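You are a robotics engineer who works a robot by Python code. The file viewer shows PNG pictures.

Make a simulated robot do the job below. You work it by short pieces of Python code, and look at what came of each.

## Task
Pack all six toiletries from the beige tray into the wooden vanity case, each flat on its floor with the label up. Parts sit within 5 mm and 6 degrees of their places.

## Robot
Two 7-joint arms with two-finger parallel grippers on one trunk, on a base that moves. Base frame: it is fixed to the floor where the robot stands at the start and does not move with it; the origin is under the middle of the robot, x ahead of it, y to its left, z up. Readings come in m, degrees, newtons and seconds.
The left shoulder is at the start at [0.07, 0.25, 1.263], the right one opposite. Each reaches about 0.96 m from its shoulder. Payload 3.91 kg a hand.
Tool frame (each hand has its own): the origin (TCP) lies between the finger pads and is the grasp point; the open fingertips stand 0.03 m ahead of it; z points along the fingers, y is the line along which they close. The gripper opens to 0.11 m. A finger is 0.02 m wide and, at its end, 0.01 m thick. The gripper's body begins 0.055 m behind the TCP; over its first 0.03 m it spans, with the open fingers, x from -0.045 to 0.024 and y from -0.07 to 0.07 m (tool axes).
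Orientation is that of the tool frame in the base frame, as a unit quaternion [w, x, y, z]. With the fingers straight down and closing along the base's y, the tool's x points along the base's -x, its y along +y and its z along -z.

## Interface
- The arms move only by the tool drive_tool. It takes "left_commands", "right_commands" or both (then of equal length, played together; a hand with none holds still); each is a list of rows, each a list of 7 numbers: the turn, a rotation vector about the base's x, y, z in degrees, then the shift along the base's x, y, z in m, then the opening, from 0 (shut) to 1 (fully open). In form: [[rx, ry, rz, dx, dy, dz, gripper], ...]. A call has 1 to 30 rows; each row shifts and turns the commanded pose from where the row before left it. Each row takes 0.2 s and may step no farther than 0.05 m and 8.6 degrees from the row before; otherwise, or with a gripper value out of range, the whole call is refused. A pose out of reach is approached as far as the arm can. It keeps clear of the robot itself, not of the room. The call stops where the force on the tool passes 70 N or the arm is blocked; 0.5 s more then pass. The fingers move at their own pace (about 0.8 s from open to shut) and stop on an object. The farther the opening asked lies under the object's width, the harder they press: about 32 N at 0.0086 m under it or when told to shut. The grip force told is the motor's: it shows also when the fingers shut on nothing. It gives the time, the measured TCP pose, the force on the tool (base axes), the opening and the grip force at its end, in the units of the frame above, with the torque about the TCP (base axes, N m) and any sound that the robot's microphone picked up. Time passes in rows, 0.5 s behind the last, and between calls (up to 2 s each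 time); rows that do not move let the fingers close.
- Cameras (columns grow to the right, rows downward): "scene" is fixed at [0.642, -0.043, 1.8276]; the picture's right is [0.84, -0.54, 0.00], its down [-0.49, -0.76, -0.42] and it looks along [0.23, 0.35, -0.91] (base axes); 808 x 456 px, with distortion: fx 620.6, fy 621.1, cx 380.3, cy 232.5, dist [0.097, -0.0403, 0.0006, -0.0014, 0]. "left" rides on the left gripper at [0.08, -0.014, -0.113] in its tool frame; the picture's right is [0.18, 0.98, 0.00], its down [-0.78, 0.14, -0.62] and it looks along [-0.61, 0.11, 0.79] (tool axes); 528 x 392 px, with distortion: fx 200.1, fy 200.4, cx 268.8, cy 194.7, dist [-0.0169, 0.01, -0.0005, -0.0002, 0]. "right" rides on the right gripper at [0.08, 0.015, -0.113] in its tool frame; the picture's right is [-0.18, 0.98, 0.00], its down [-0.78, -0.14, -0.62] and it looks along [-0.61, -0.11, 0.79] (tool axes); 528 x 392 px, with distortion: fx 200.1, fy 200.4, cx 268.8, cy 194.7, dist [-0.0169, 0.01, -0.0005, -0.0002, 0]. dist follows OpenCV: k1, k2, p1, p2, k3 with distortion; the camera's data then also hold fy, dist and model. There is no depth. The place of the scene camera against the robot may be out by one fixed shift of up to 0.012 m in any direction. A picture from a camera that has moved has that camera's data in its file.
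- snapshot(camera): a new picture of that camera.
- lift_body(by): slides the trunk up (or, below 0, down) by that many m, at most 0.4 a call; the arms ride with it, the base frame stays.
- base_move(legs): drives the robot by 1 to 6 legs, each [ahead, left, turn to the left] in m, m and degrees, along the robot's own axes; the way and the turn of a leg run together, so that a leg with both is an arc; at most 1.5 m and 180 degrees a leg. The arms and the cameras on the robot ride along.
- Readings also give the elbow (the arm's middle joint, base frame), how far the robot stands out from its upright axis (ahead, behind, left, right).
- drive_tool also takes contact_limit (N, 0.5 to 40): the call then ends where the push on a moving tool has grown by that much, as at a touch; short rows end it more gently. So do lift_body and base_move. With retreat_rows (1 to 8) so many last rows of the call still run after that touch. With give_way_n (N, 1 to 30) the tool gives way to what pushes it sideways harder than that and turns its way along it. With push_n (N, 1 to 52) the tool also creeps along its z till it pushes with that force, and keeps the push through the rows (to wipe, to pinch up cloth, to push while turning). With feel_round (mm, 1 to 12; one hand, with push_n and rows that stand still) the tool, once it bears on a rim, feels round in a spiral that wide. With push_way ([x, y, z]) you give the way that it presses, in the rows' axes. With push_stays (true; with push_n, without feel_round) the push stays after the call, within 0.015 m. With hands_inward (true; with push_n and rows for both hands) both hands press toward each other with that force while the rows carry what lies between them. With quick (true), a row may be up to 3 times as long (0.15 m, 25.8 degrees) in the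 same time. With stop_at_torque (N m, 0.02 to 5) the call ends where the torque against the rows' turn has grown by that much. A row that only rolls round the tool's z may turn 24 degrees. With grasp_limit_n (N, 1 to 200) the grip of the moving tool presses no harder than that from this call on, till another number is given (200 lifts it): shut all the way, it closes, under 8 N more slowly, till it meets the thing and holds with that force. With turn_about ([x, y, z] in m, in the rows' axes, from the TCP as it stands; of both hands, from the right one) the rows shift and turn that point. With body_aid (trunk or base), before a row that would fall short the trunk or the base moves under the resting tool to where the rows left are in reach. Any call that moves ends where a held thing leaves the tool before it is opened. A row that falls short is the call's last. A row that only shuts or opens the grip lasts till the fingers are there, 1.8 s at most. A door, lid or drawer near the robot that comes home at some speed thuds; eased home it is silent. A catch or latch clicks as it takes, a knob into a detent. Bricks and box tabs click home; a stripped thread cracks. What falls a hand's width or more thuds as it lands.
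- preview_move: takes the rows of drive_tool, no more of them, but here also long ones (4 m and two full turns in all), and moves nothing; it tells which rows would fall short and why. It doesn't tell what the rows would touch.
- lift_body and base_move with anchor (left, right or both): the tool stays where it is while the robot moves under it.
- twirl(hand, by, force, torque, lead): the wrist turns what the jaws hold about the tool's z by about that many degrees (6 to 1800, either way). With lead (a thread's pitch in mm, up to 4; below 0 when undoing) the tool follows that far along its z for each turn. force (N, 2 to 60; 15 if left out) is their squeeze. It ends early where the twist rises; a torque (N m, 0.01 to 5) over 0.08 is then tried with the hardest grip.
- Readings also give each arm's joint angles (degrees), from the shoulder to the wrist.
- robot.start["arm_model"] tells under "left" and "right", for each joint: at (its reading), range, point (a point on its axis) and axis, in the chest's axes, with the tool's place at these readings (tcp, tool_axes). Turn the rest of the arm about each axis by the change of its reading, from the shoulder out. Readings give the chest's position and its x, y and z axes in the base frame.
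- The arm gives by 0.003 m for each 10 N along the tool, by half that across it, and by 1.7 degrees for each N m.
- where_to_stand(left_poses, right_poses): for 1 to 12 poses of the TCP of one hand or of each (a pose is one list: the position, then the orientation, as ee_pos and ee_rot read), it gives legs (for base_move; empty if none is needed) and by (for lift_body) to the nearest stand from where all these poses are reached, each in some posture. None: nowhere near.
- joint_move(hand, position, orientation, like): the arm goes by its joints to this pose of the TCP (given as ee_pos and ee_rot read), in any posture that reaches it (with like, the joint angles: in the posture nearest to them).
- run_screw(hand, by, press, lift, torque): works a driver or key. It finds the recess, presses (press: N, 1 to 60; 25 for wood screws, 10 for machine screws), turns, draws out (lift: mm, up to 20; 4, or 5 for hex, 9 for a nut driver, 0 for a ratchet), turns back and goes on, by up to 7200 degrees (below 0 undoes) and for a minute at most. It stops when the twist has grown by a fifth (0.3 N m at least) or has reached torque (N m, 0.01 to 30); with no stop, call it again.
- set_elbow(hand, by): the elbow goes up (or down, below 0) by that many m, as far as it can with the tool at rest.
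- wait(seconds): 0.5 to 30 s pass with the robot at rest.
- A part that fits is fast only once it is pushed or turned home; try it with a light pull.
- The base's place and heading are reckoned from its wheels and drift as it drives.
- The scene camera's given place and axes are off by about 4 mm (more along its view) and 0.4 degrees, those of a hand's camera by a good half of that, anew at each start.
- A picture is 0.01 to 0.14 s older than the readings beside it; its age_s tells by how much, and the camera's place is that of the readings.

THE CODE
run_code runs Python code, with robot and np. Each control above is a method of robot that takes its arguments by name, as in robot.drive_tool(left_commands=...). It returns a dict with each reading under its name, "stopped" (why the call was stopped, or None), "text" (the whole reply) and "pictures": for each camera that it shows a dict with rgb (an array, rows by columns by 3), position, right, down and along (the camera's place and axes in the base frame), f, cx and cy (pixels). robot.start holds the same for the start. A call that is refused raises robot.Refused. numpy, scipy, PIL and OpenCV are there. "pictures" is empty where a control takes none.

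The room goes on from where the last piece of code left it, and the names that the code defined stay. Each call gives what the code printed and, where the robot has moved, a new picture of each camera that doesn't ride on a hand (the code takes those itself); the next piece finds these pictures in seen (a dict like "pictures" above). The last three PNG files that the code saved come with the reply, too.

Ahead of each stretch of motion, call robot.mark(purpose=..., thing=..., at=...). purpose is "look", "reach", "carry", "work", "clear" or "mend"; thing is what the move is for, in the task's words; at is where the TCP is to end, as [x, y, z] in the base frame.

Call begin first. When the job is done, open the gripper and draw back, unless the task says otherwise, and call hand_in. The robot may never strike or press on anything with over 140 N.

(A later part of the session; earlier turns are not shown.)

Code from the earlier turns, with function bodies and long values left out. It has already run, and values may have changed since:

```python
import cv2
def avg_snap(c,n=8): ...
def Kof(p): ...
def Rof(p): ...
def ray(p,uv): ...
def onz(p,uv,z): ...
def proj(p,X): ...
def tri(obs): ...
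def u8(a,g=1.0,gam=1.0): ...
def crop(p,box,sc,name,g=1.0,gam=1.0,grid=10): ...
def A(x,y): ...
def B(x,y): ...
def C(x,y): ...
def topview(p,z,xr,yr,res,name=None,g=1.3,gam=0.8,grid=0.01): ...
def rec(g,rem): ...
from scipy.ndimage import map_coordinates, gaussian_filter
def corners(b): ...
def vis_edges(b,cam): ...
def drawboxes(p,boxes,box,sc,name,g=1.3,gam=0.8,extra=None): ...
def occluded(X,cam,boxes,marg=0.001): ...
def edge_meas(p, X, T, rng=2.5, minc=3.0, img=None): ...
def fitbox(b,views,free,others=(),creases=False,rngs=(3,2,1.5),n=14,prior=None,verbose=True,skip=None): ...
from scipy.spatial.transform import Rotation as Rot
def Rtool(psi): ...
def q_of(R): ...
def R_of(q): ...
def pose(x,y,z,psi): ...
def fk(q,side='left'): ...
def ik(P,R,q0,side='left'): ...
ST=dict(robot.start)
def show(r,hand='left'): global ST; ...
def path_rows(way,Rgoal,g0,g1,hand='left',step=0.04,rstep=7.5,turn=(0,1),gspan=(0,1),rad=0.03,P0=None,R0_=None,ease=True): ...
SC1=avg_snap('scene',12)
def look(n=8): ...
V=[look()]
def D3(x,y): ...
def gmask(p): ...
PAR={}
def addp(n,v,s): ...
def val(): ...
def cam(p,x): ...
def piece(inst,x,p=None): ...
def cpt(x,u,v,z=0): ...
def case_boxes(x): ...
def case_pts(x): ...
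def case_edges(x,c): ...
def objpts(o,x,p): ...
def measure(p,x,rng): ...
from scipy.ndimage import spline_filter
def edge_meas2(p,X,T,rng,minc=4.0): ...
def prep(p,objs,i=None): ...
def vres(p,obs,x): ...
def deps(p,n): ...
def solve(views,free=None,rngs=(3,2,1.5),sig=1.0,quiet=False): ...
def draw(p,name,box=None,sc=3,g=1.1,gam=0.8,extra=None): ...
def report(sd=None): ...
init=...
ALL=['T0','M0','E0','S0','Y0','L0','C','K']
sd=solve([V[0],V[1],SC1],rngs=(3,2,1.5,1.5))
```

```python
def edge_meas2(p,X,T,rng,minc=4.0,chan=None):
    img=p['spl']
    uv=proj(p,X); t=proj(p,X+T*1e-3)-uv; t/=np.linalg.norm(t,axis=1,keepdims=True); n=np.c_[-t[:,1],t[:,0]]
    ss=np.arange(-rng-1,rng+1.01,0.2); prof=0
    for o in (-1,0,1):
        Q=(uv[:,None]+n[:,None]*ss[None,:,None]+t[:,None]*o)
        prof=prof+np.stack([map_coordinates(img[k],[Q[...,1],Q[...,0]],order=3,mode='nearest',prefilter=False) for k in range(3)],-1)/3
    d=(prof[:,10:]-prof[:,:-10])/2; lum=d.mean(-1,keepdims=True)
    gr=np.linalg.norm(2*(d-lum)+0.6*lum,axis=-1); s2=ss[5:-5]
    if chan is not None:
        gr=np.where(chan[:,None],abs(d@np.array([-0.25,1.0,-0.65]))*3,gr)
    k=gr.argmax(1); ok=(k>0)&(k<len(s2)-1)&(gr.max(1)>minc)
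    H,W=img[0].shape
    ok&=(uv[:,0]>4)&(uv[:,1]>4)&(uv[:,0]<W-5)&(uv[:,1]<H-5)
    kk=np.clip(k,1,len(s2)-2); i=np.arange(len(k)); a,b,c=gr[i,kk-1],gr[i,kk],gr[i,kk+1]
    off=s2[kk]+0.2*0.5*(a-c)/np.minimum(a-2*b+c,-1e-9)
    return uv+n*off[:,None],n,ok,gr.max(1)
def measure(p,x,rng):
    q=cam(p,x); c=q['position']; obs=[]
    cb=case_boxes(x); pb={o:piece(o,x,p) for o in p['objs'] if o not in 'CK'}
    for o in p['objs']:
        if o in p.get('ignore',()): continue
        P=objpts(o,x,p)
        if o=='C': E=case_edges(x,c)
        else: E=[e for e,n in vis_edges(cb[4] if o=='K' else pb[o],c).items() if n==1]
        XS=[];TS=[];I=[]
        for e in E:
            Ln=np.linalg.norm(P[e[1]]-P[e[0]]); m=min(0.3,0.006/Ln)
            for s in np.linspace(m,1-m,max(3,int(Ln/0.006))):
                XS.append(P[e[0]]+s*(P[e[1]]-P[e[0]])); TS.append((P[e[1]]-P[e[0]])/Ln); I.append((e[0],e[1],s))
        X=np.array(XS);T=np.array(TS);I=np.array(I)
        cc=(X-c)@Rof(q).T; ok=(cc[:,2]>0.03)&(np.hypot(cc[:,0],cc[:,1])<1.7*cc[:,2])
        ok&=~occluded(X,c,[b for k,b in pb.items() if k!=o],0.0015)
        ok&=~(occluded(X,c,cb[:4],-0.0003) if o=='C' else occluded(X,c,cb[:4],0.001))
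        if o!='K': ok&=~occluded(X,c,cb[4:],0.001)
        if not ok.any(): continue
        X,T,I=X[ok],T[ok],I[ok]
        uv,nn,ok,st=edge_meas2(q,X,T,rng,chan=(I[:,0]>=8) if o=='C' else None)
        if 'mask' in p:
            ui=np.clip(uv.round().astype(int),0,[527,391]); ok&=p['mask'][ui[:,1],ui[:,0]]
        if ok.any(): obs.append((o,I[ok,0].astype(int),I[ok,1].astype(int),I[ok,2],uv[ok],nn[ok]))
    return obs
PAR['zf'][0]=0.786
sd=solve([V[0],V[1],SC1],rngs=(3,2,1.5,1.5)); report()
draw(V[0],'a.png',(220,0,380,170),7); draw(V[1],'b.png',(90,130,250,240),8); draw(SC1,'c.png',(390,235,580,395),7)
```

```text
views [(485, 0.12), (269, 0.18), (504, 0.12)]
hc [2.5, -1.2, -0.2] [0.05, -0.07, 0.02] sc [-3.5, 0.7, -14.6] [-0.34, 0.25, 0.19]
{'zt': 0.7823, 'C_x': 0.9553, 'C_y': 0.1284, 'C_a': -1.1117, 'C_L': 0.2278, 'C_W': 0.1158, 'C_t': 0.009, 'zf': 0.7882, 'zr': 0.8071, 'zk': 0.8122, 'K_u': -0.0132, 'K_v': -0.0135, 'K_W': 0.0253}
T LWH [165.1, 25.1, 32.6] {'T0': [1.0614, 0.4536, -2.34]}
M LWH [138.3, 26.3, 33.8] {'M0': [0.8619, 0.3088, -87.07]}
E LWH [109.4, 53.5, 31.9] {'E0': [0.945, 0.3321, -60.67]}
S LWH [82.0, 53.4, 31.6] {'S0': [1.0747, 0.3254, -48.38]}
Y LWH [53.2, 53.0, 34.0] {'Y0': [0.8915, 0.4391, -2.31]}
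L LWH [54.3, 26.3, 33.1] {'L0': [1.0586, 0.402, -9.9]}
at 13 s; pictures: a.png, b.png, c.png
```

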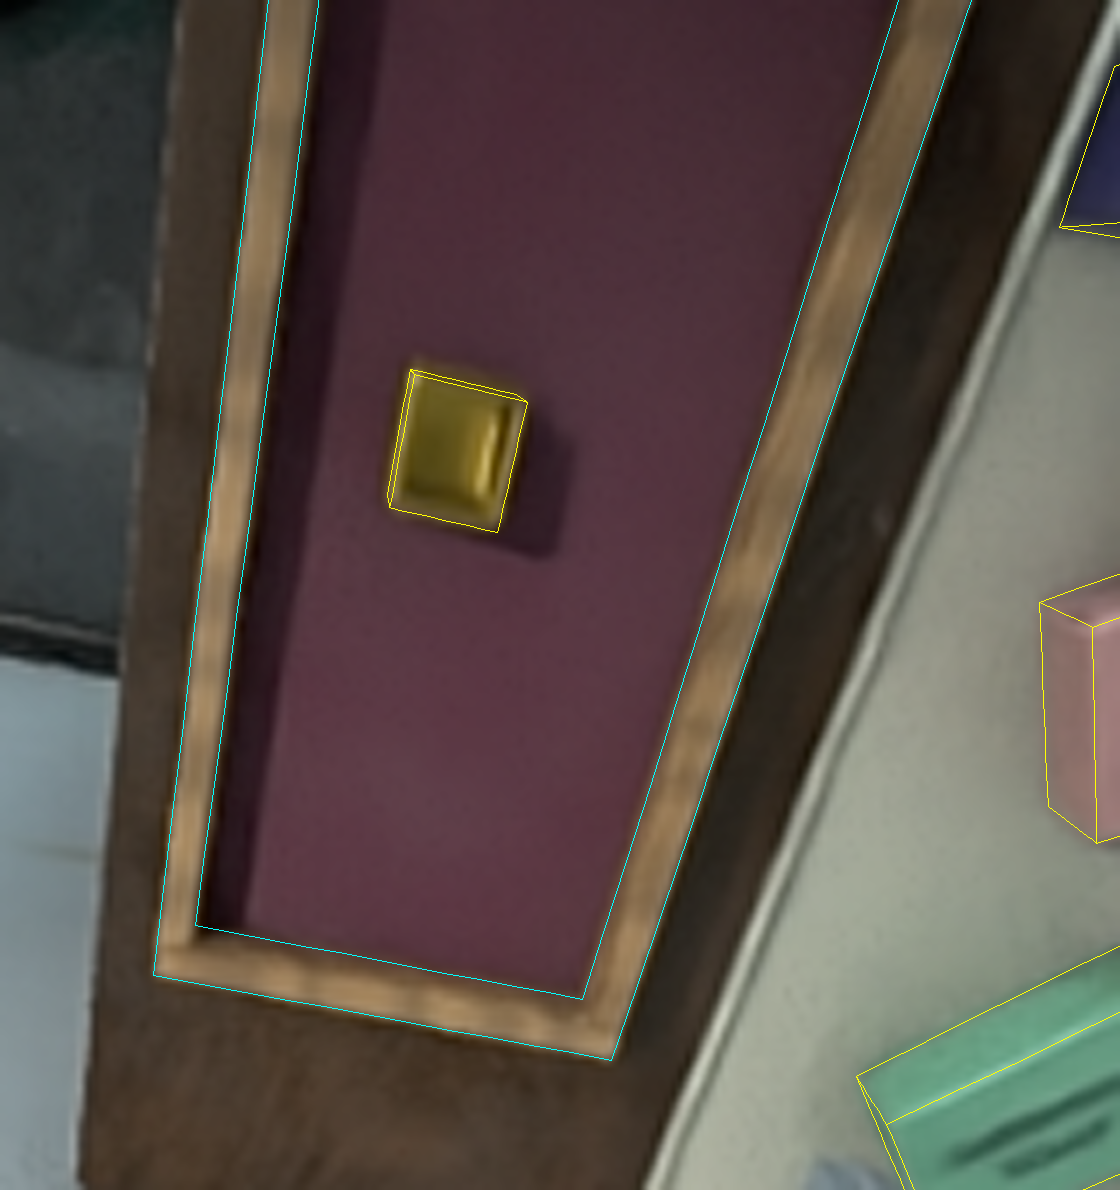

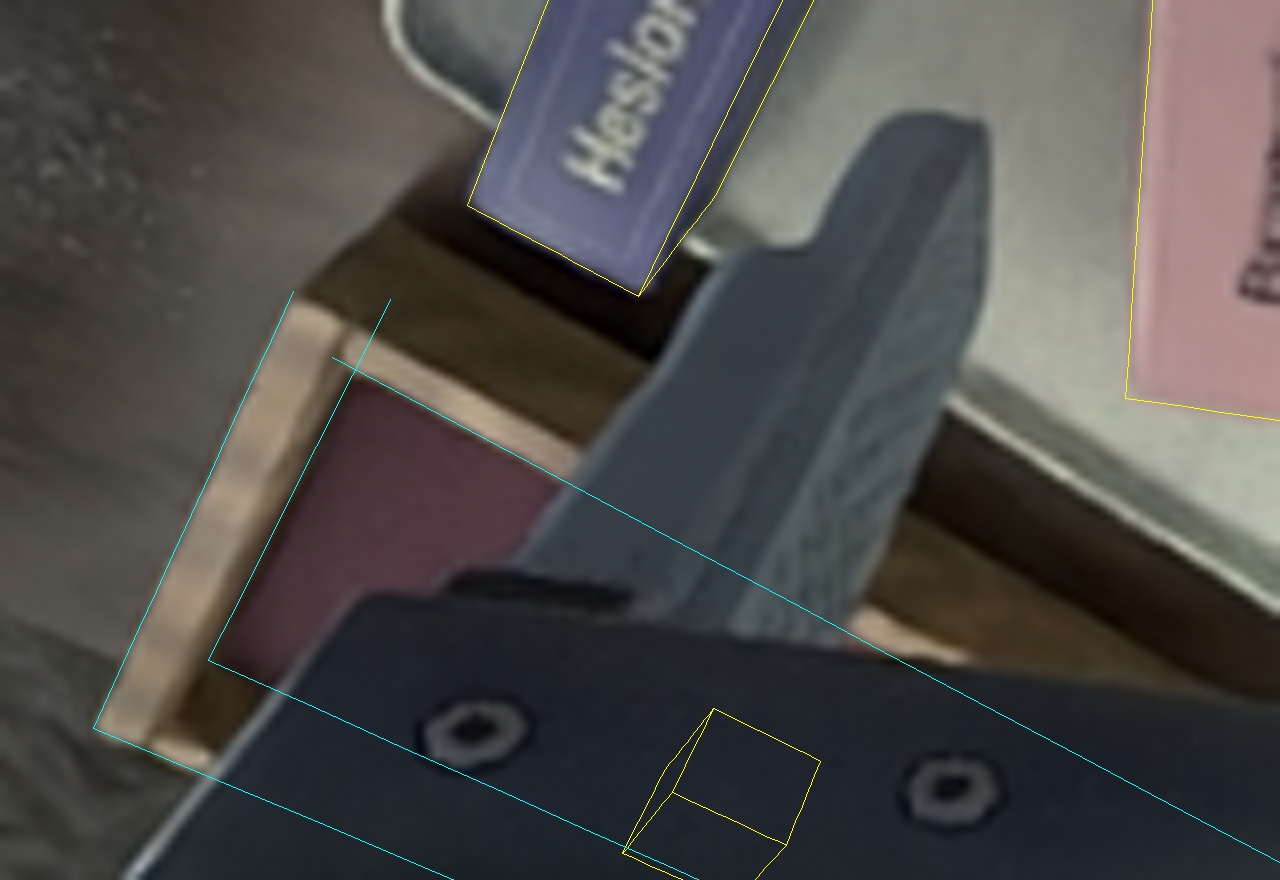

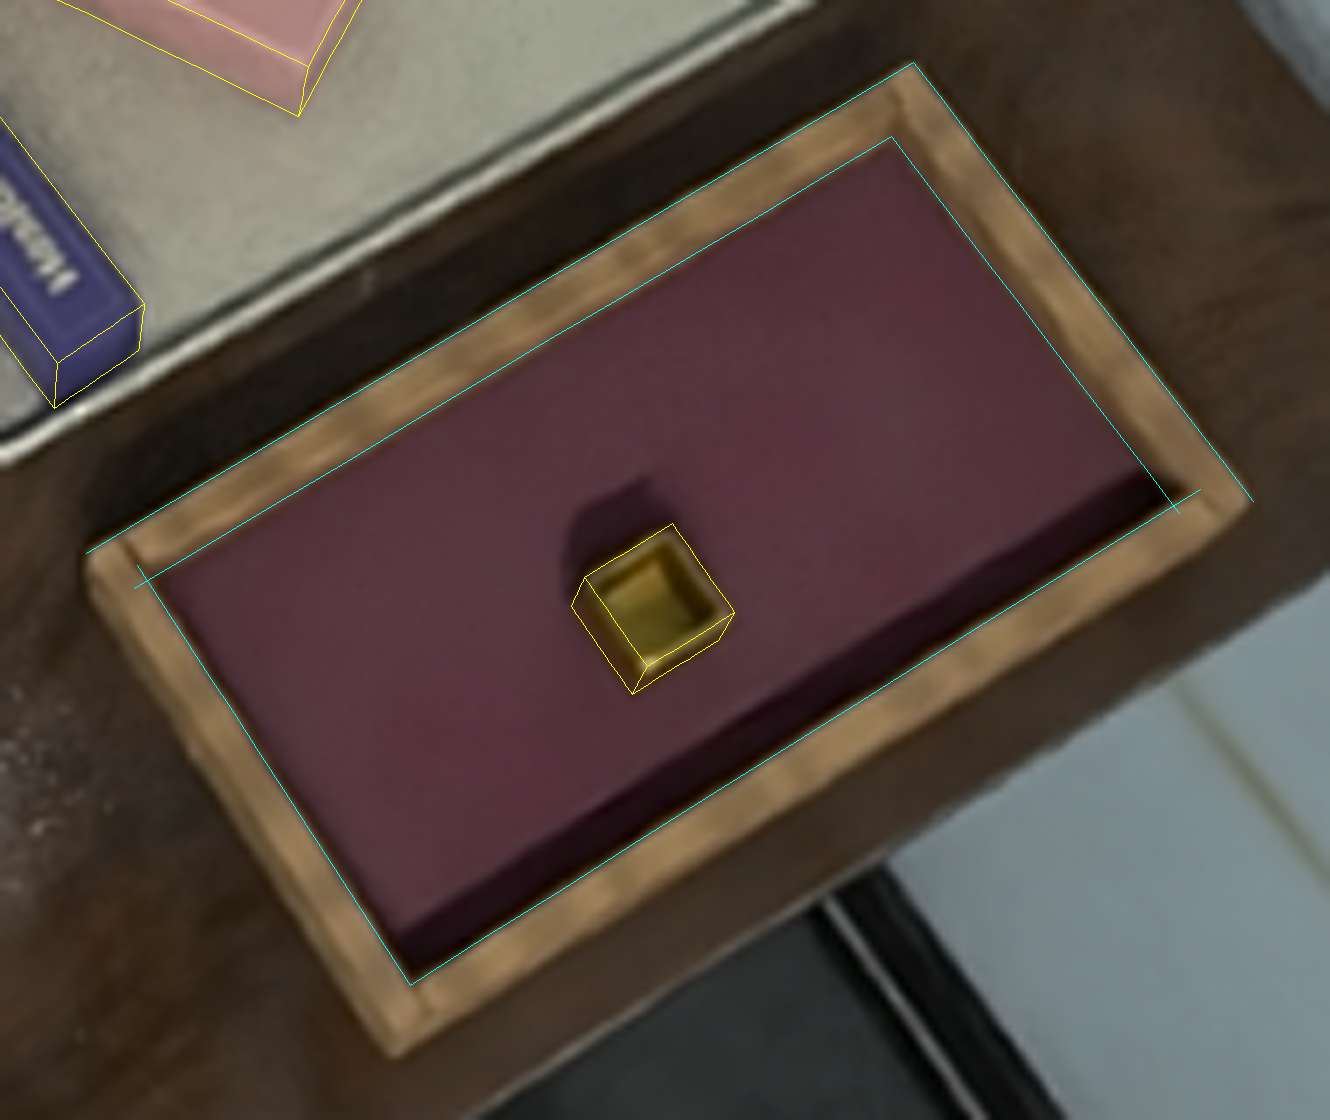

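```python
G=lambda w: w/0.11
x=val()
tgt=[x['E0_x'],x['E0_y'],x['zt']+0.0325-0.017+0.03]
rows=path_rows([[tgt[0],tgt[1],0.865],tgt],Rtool(x['E0_a']),0.78,G(0.070),step=0.03,turn=(0,0.6),gspan=(0,0.6))
robot.mark(purpose='reach',thing='eye shadow',at=tgt)
r=robot.drive_tool(left_commands=rows); show(r); print(tgt)
V.append(look()); prep(V[-1],ALL,len(V)-1)
draw(V[-1],'a.png')
sd=solve(V+[SC1],rngs=(4,2.5,1.5,1.5)); report()
draw(V[-1],'b.png')
```

```text
t 14.1 stopped None pos [0.9461, 0.3329, 0.8289] rpy [ -0.02   0.26 -60.93] F [-0.7, 0.5, 0.3] T [-0.04, 0.02, 0.02] w 0.0697 gf 0.0
   q [5.7, 92.0, -46.7, 97.4, 86.0, -49.2, -52.7] elbow [0.6631, 0.3514, 1.263] chest [0.5817, -0.2993, 1.2605]
   > left joints allow a turn about the tool's z of: [120.0, -220.0]
[0.9450314907206134, 0.33213462761914947, 0.8278046398375835]
views [(483, 0.13), (267, 0.18), (217, 0.14), (501, 0.12)]
hc [1.6, -1.6, -0.4] [-0.03, -0.01, 0.04] sc [-2.1, 0.3, -14.3] [-0.3, 0.3, 0.19]
{'zt': 0.7826, 'C_x': 0.9559, 'C_y': 0.1286, 'C_a': -1.1257, 'C_L': 0.2277, 'C_W': 0.1159, 'C_t': 0.009, 'zf': 0.7882, 'zr': 0.8071, 'zk': 0.8119, 'K_u': -0.0132, 'K_v': -0.0134, 'K_W': 0.0254}
T LWH [165.0, 25.0, 33.0] {'T0': [1.0621, 0.4536, -2.33]}
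M LWH [138.2, 26.3, 33.8] {'M0': [0.8626, 0.3091, -87.07]}
E LWH [109.6, 53.5, 32.1] {'E0': [0.9455, 0.3324, -60.75]}
S LWH [82.0, 53.2, 32.0] {'S0': [1.0751, 0.3255, -48.31]}
Y LWH [53.2, 52.9, 34.7] {'Y0': [0.892, 0.439, -2.17]}
L LWH [54.3, 26.3, 33.3] {'L0': [1.059, 0.402, -9.85]}
at 14 s; pictures: scene, a.png, b.png
```

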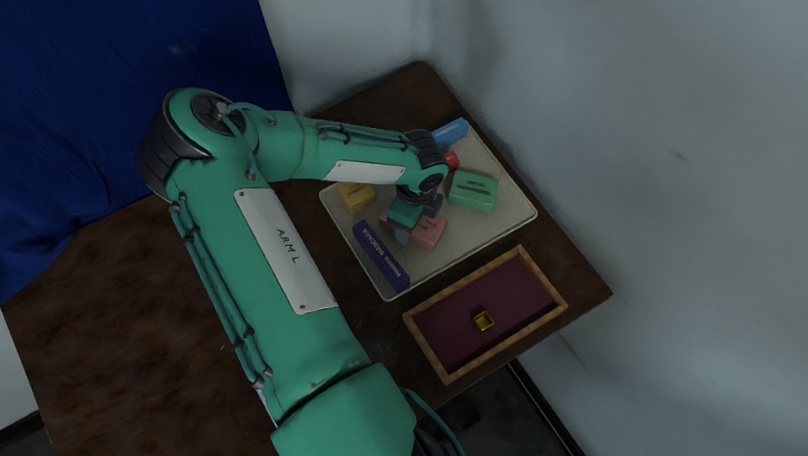

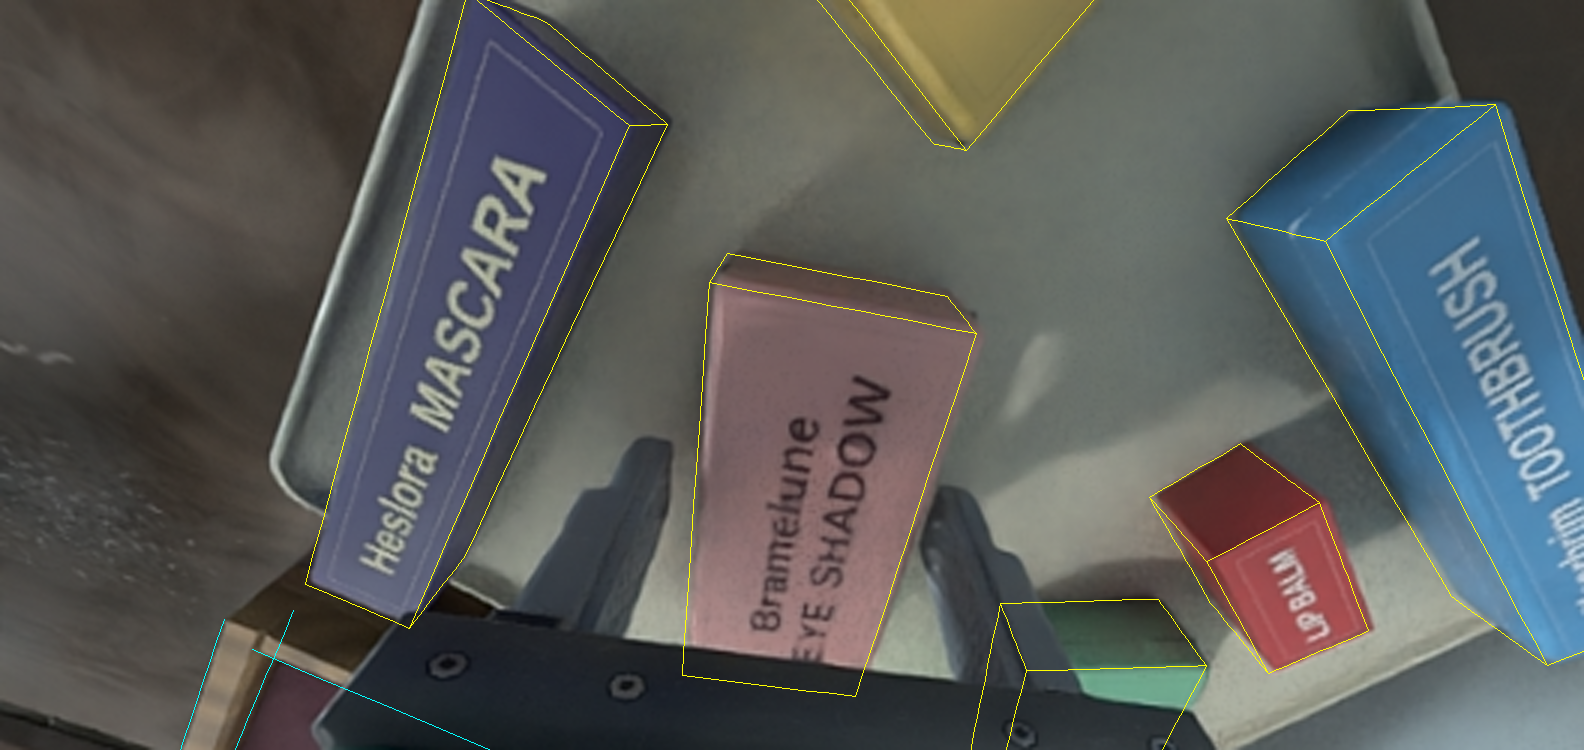

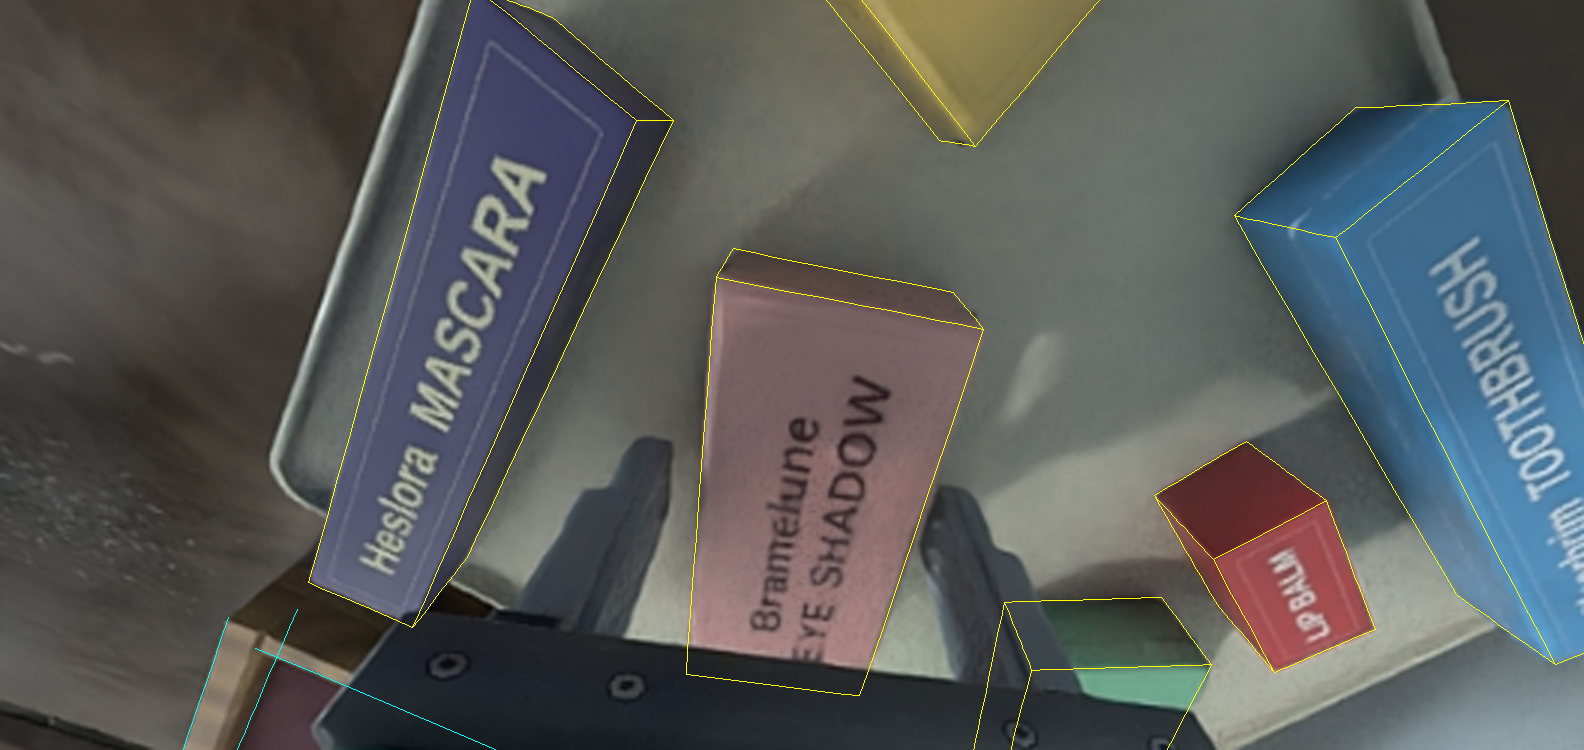

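```python
PITCH=0.0281
CELL={'E':(2,0),'M':(1.5,-1.5),'T':(1,1.5),'L':(-1,0.5),'Y':(-3,1),'S':(-2.5,-1)}
def place_xy(k,x=None):
    x=x or val(); return cpt(x,CELL[k][0]*PITCH,CELL[k][1]*PITCH)[:2]
def set_held(k,flip=0):
    x=val(); b=piece(k+'0',x); R=R_of(ST['left_ee_rot'])@np.diag([-1.,1,-1]); psi=np.degrees(np.arctan2(R[1,0],R[0,0]))
    d=R.T@(np.array([b[0],b[1],b[6]])-ST['left_ee_pos'])
    a=(b[2]-psi+45)%90-45+ (90 if abs((b[2]-psi+90)%180-90)>45 else 0)
    print('held offset',d.round(4),round(a,2))
    addp(k+'h_x',d[0],0.001); addp(k+'h_y',0,0.001); addp(k+'h_z',d[2],0.0007); addp(k+'h_a',round(a/90)*90,1.0)
set_held('E')
robot.mark(purpose='reach',thing='eye shadow',at=ST['left_ee_pos'])
r=robot.drive_tool(left_commands=[[0,0,0,0,0,0,G(0.046)]]); show(r)
```

```text
held offset [ 0.0002 -0.0008 -0.0142] 0.17
t 14.7 stopped None pos [0.9458, 0.3332, 0.829] rpy [ -0.17   0.3  -60.93] F [1.0, -0.6, 0.8] T [0.0, 0.02, 0.03] w 0.0543 gf 27.1
   q [5.7, 92.1, -46.8, 97.3, 86.2, -49.1, -52.9] elbow [0.6631, 0.3514, 1.263] chest [0.5817, -0.2995, 1.2605]
   > left joints allow a turn about the tool's z of: [120.0, -220.0]
at 15 s; pictures: scene
```

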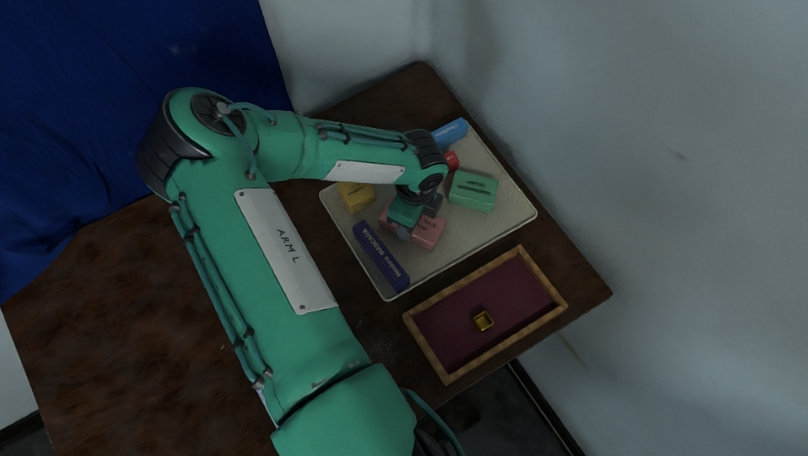

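```python
GE=look(); GRIP=G(0.046)
def hover_target(k,zb,psi_off=0):
    x=val(); psi=x['C_a']+psi_off
    R=Rot.from_euler('z',psi,degrees=True).as_matrix()
    c=np.r_[place_xy(k),zb+x[k+'_H']]-R@np.array([x[k+'h_x'],x[k+'h_y'],x[k+'h_z']])
    return c,psi
tgt,psi=hover_target('E',0.824)
p0=np.array(ST['left_ee_pos'])
rows=path_rows([p0+[0,0,0.058],[tgt[0],tgt[1],p0[2]+0.058],tgt],Rtool(psi),GRIP,GRIP,turn=(0.13,0.92),rad=0.02)
print(len(rows),robot.preview_move(left_commands=rows)['text'],tgt)
robot.mark(purpose='carry',thing='eye shadow',at=[tgt[0],tgt[1],tgt[2]-0.036])
r=robot.drive_tool(left_commands=rows); show(r)
TRAY=['T0','M0','S0','Y0','L0']
prep(GE,TRAY+['Eh','C','K'],len(V)); V.append(GE)
V.append(look()); prep(V[-1],TRAY+['Eh','C','K'],len(V)-1)
draw(V[-1],'a.png')
sd=solve(V+[SC1],rngs=(4,2.5,1.5,1.5)); report()
draw(V[-1],'b.png')
```

```text
13 every row is in reach [1.0118 0.1275 0.8703]
t 18.4 stopped None pos [1.0127, 0.1263, 0.8677] rpy [ 0.23  0.12 -1.03] F [0.7, -0.6, -1.0] T [-0.02, -0.01, 0.0] w 0.0539 gf 27.2
   q [16.5, 71.5, -37.9, 115.0, 64.7, -80.0, 35.1] elbow [0.7075, 0.3266, 1.1331] chest [0.582, -0.2999, 1.2605]
   > left joints allow a turn about the tool's z of: [210.0, -160.0]
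views [(486, 0.14), (267, 0.19), (221, 0.16), (211, 0.14), (217, 0.15), (503, 0.12)]
hc [0.5, 0.8, 1.4] [0.12, -0.09, 0.11] sc [-0.2, 3.1, -17.2] [-0.4, 0.27, 0.12]
{'zt': 0.7807, 'C_x': 0.958, 'C_y': 0.129, 'C_a': -1.1923, 'C_L': 0.2274, 'C_W': 0.1158, 'C_t': 0.0088, 'zf': 0.7857, 'zr': 0.8064, 'zk': 0.8166, 'K_u': -0.0143, 'K_v': -0.0142, 'K_W': 0.0249}
T LWH [164.6, 25.0, 32.8] {'T0': [1.0643, 0.4534, -2.41]}
M LWH [138.3, 26.2, 34.1] {'M0': [0.8649, 0.3091, -87.16]}
E LWH [109.2, 53.3, 32.5] {'E0': [0.9478, 0.3325, -60.82], 'Eh': [0.0007, 0.0002, 0.12]}
S LWH [81.7, 52.6, 32.5] {'S0': [1.0774, 0.3256, -48.53]}
Y LWH [53.1, 52.5, 34.8] {'Y0': [0.8946, 0.4389, -2.15]}
L LWH [54.2, 26.3, 33.4] {'L0': [1.0613, 0.4019, -9.9]}
at 18 s; pictures: scene, a.png, b.png
```

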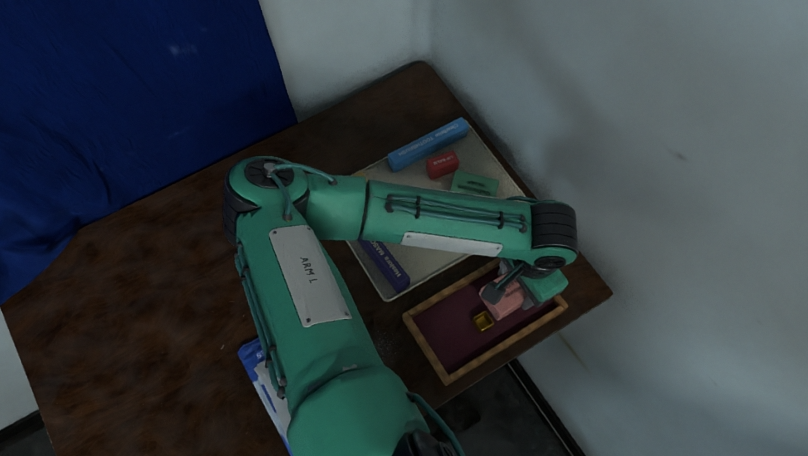

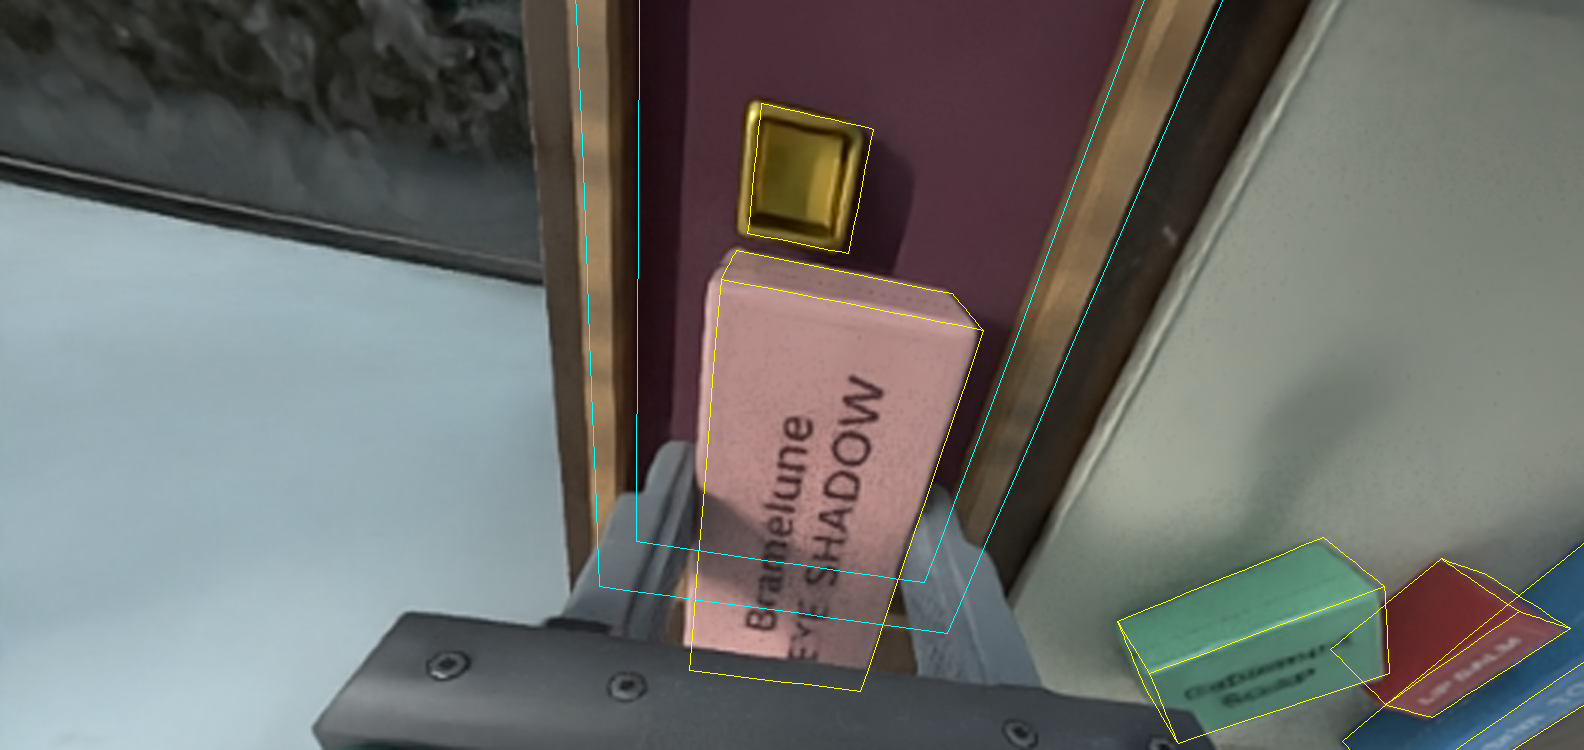

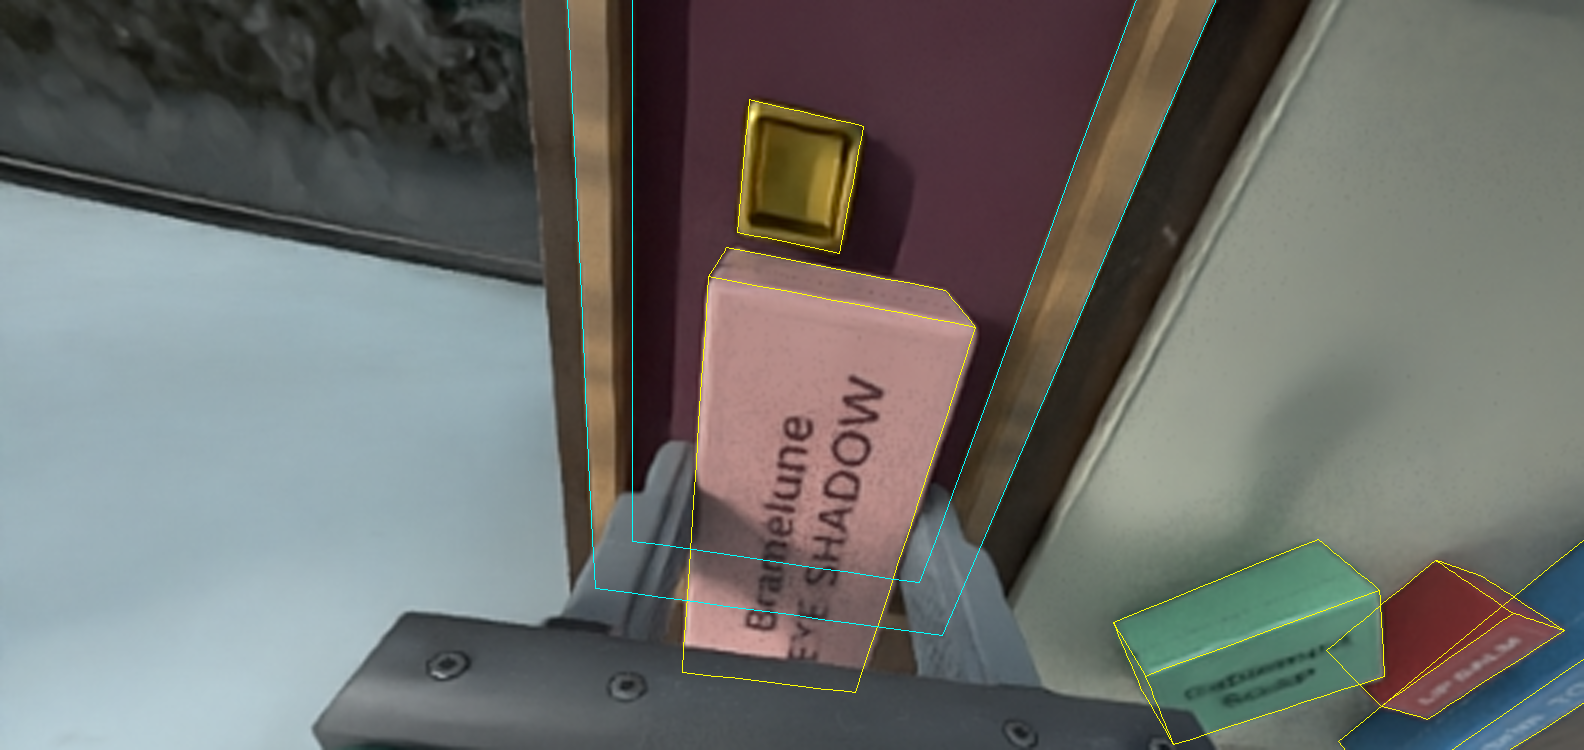

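```python
def lower(k,zb,psi_off=0,dxy=(0,0),cl=4,first=0.003,dpsi=0):
    x=val(); tgt,psi=hover_target(k,zb,psi_off); tgt[:2]+=dxy; psi+=dpsi-(x[k+'h_a']-round(x[k+'h_a']/90)*90)
    p0=np.array(ST['left_ee_pos']); d=tgt-p0
    rv=np.degrees(Rot.from_matrix(Rtool(psi)@R_of(ST['left_ee_rot']).T).as_rotvec())
    rows=[list(map(float,np.r_[rv,d[0],d[1],-first,GRIP]))]
    n=int(np.ceil((-d[2]-first)/0.005))
    rows+=[[0,0,0,0,0,float((d[2]+first)/n),GRIP]]*n
    print('target',tgt.round(4),round(psi,2),'delta',d.round(4),rv.round(2))
    r=robot.drive_tool(left_commands=rows,contact_limit=cl); show(r); return r
def in_case(k):
    x=val(); b=piece(k+'h',x,{'tcp':np.array(ST['left_ee_pos']),'R':R_of(ST['left_ee_rot'])}) if k+'1_x' not in x else piece(k+'1',x)
    d=Rot.from_euler('z',-x['C_a'],degrees=True).as_matrix()[:2,:2]@(b[:2]-[x['C_x'],x['C_y']])
    print(k,'off place (mm)',((d-np.array(CELL[k])*PITCH)*1e3).round(1),'yaw',round((b[2]-x['C_a']+45)%90-45,2),'bottom',round(b[5],4))
r=lower('E',val()['zf']-0.003)
V.append(look()); prep(V[-1],TRAY+['Eh','C','K'],len(V)-1)
sd=solve(V+[SC1],rngs=(3,2,1.5)); report(); in_case('E')
draw(V[-1],'b.png')
```

```text
target [1.0134 0.1277 0.8293] -1.31 delta [ 0.0007  0.0014 -0.0384] [-0.23 -0.11 -0.28]
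t 20.9 stopped stopped in row 9 (left hand): the force on the tool changed by as much as was asked; the commanded pose now lies on the row's line, as far along as the tool got pos [1.0127, 0.129, 0.8356] rpy [-0.11 -0.12 -1.15] F [-1.6, 0.2, 1.3] T [-0.04, 0.07, 0.02] w 0.0539 gf 27.4
   q [14.9, 69.4, -39.2, 111.8, 62.2, -77.0, 33.7] elbow [0.7056, 0.3181, 1.1178] chest [0.5819, -0.3, 1.2604]
   > left joints allow a turn about the tool's z of: [210.0, -180.0]
   > stopped in row 9 (left hand): the force on the tool changed by as much as was asked; the commanded pose now lies on the row's line, as far along as the tool got
views [(487, 0.15), (265, 0.19), (221, 0.15), (212, 0.14), (217, 0.15), (170, 0.14), (505, 0.14)]
hc [0.4, 1.6, 1.1] [0.18, -0.11, 0.11] sc [-0.3, 4.3, -17.4] [-0.45, 0.23, 0.11]
{'zt': 0.781, 'C_x': 0.9584, 'C_y': 0.1292, 'C_a': -1.1992, 'C_L': 0.2273, 'C_W': 0.1157, 'C_t': 0.0088, 'zf': 0.786, 'zr': 0.8069, 'zk': 0.8167, 'K_u': -0.0144, 'K_v': -0.014, 'K_W': 0.025}
T LWH [164.3, 25.1, 32.7] {'T0': [1.0647, 0.4533, -2.42]}
M LWH [138.6, 26.2, 34.1] {'M0': [0.8654, 0.3089, -87.19]}
E LWH [109.1, 53.2, 32.7] {'E0': [0.9482, 0.3325, -60.83], 'Eh': [0.001, 0.0006, 0.09]}
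S LWH [81.5, 52.3, 32.7] {'S0': [1.078, 0.3257, -48.47]}
Y LWH [53.1, 52.4, 34.8] {'Y0': [0.8951, 0.4388, -2.12]}
L LWH [54.1, 26.3, 33.4] {'L0': [1.0616, 0.4019, -9.88]}
E off place (mm) [-0.9  1.5] yaw 0.15 bottom 0.7889
at 21 s; pictures: scene, b.png
```

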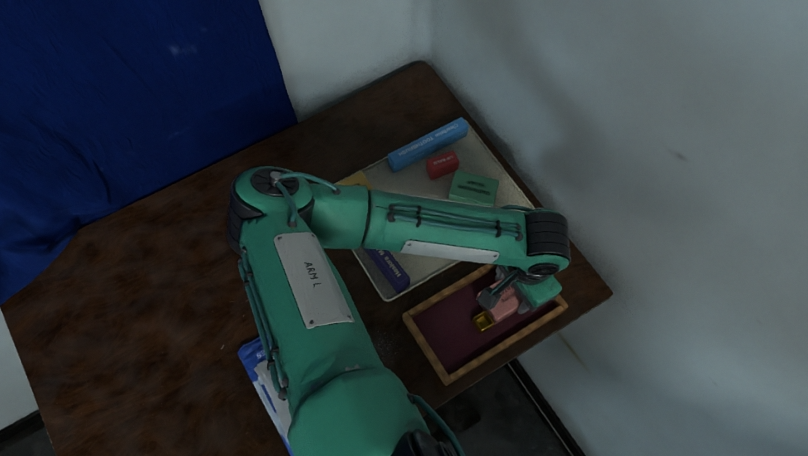

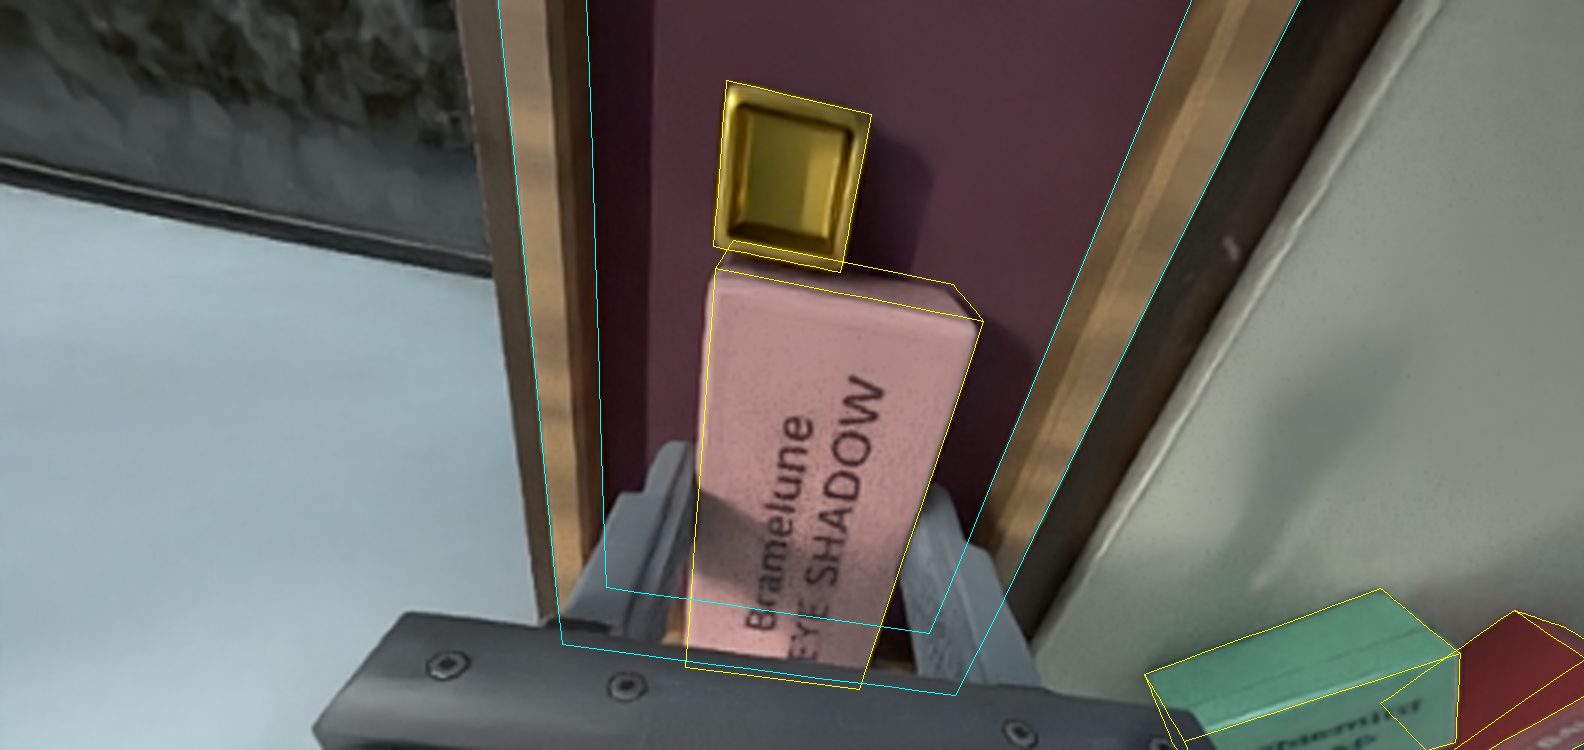

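```python
def toolpose(p,x):
    i=p.get('id')
    if i is None or 'v%d_tx'%i not in x: return p['tcp'],p['R'],np.eye(3)
    dR=Rot.from_rotvec(np.radians([x['v%d_r'%i+a] for a in 'xyz'])).as_matrix()
    return p['tcp']+np.array([x['v%d_t'%i+a] for a in 'xyz']),dR@p['R'],dR
def cam(p,x):
    q=dict(p); R=Rof(p)
    if 'tcp' in p:
        t,Rt,dR=toolpose(p,x)
        pos=t+dR@(p['position']-p['tcp'])+Rt@np.array([x['hc_t'+a] for a in 'xyz'])
        R=R@dR.T@Rot.from_rotvec(Rt@np.radians([x['hc_r'+a] for a in 'xyz'])).as_matrix().T
    else:
        pos=p['position']+np.array([x['sc_t'+a] for a in 'xyz'])
        R=R@Rot.from_rotvec(np.radians([x['sc_r'+a] for a in 'xyz'])).as_matrix().T
    q['position']=pos; q['right'],q['down'],q['along']=R
    return q
def piece(inst,x,p=None):
    k=inst[0]
    if inst[1]=='h':
        t,Rt,_=toolpose(p,x)
        R=Rt@np.diag([-1.,1,-1]); c=t+R@np.array([x[inst+'_x'],x[inst+'_y'],x[inst+'_z']])
        psi=np.degrees(np.arctan2(R[1,0],R[0,0]))
        return np.array([c[0],c[1],psi+x[inst+'_a'],x[k+'_L'],x[k+'_W'],c[2]-x[k+'_H'],c[2]])
    z0=x['zt'] if inst[1]=='0' else x['zf']
    return np.array([x[inst+'_x'],x[inst+'_y'],x[inst+'_a'],x[k+'_L'],x[k+'_W'],z0,z0+x[k+'_H']])
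def objpts(o,x,p):
    if o=='C': return case_pts(x)
    if o=='K': return corners(case_boxes(x)[4])
    if o[1]=='h':
        t,Rt,_=toolpose(p,x); k=o[0]
        P=corners([x[o+'_x'],x[o+'_y'],x[o+'_a'],x[k+'_L'],x[k+'_W'],x[o+'_z']-x[k+'_H'],x[o+'_z']])
        return P@(Rt@np.diag([-1.,1,-1])).T+t
    return corners(piece(o,x,p))
CAM_R=np.array([[0.18,0.98,0],[-0.78,0.14,-0.62],[-0.61,0.11,0.79]])
# the tool's turn is taken from the camera's axes (4 decimals) rather than the quaternion (3 decimals)
M_=np.mean([Rof(p)@p['R'] for p in V],0); u_,s_,vt_=np.linalg.svd(M_); CAM_R=u_@vt_
print([np.degrees(Rot.from_matrix(Rof(p)@p['R']@CAM_R.T).as_rotvec()).round(2) for p in V],[((p['position']-p['tcp'])@p['R']).round(4) for p in V])
def prep(p,objs,i=None):
    p['objs']=list(objs); p['spl']=[spline_filter(p['rgb'][...,k].astype(float),mode='nearest') for k in range(3)]
    if 'tcp' in p:
        p['R']=Rof(p).T@CAM_R
        p['mask']=gmask(p); p['id']=i
        for a in 'xyz': addp('v%d_t'%i+a,0,0.0006); addp('v%d_r'%i+a,0,0.12)
for p in V: prep(p,p['objs'],p['id'])
def in_case(k,p=None):
    x=val(); p=p or V[-1]; b=piece(k+'h',x,p) if k+'h' in p['objs'] else piece(k+'1',x)
    d=Rot.from_euler('z',-x['C_a'],degrees=True).as_matrix()[:2,:2]@(b[:2]-[x['C_x'],x['C_y']])
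    print(k,'off place (mm)',((d-np.array(CELL[k])*PITCH)*1e3).round(1),'yaw',round((b[2]-x['C_a']+45)%90-45,2),'bottom over floor',round((b[5]-x['zf'])*1e3,1))
    return d-np.array(CELL[k])*PITCH,(b[2]-x['C_a']+45)%90-45,b
def vj():
    x=val()
    for p in V[-6:]: i=p['id']; print(i,[round(x['v%d_t'%i+a]*1e3,1) for a in 'xyz'],[round(x['v%d_r'%i+a],2) for a in 'xyz'])
sd=solve(V+[SC1],rngs=(3,2,1.5,1.5)); report(); in_case('E'); vj()
draw(V[-1],'b.png',(150,0,440,240),5)
```

```text
[array([ 0.17, -0.01, -0.11]), array([-0.04,  0.01,  0.15]), array([-0.  ,  0.06,  0.07]), array([ 0.08, -0.03,  0.  ]), array([-0.12,  0.05, -0.1 ]), array([-0.08, -0.09, -0.02])] [array([ 0.0835, -0.0108, -0.1131]), array([ 0.0788, -0.0128, -0.1127]), array([ 0.0801, -0.0126, -0.1107]), array([ 0.0802, -0.0128, -0.1106]), array([ 0.0803, -0.013 , -0.1135]), array([ 0.0781, -0.0148, -0.1133])]
views [(487, 0.15), (266, 0.17), (220, 0.15), (211, 0.14), (216, 0.14), (165, 0.13), (502, 0.14)]
hc [0.7, 0.9, 1.3] [0.1, -0.11, 0.07] sc [-0.7, 2.9, -17.0] [-0.4, 0.23, 0.15]
{'zt': 0.7809, 'C_x': 0.9582, 'C_y': 0.129, 'C_a': -1.1613, 'C_L': 0.2276, 'C_W': 0.1158, 'C_t': 0.0088, 'zf': 0.7856, 'zr': 0.8064, 'zk': 0.8161, 'K_u': -0.0144, 'K_v': -0.0141, 'K_W': 0.025}
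T LWH [164.6, 25.1, 32.7] {'T0': [1.0644, 0.4535, -2.34]}
M LWH [138.3, 26.2, 34.2] {'M0': [0.865, 0.309, -87.12]}
E LWH [109.2, 53.3, 32.6] {'E0': [0.9479, 0.3325, -60.78], 'Eh': [0.0008, 0.0002, -0.36]}
S LWH [81.6, 52.4, 32.6] {'S0': [1.0777, 0.3258, -48.44]}
Y LWH [53.1, 52.7, 34.5] {'Y0': [0.8946, 0.4389, -2.2]}
L LWH [54.2, 26.3, 33.4] {'L0': [1.0614, 0.4019, -9.85]}
E off place (mm) [-1.4  2. ] yaw -0.29 bottom over floor 3.0
0 [0.2, -0.8, 0.2] [-0.09, -0.05, -0.07]
1 [0.4, 0.8, 0.1] [0.06, -0.06, 0.05]
2 [-0.2, -0.5, 0.1] [-0.03, -0.01, -0.01]
3 [-0.2, -0.5, 0.1] [-0.01, 0.0, -0.01]
4 [0.2, 0.2, -0.1] [0.01, -0.01, 0.01]
5 [-0.4, 0.8, -0.4] [-0.02, 0.05, 0.01]
at 21 s; pictures: b.png
```

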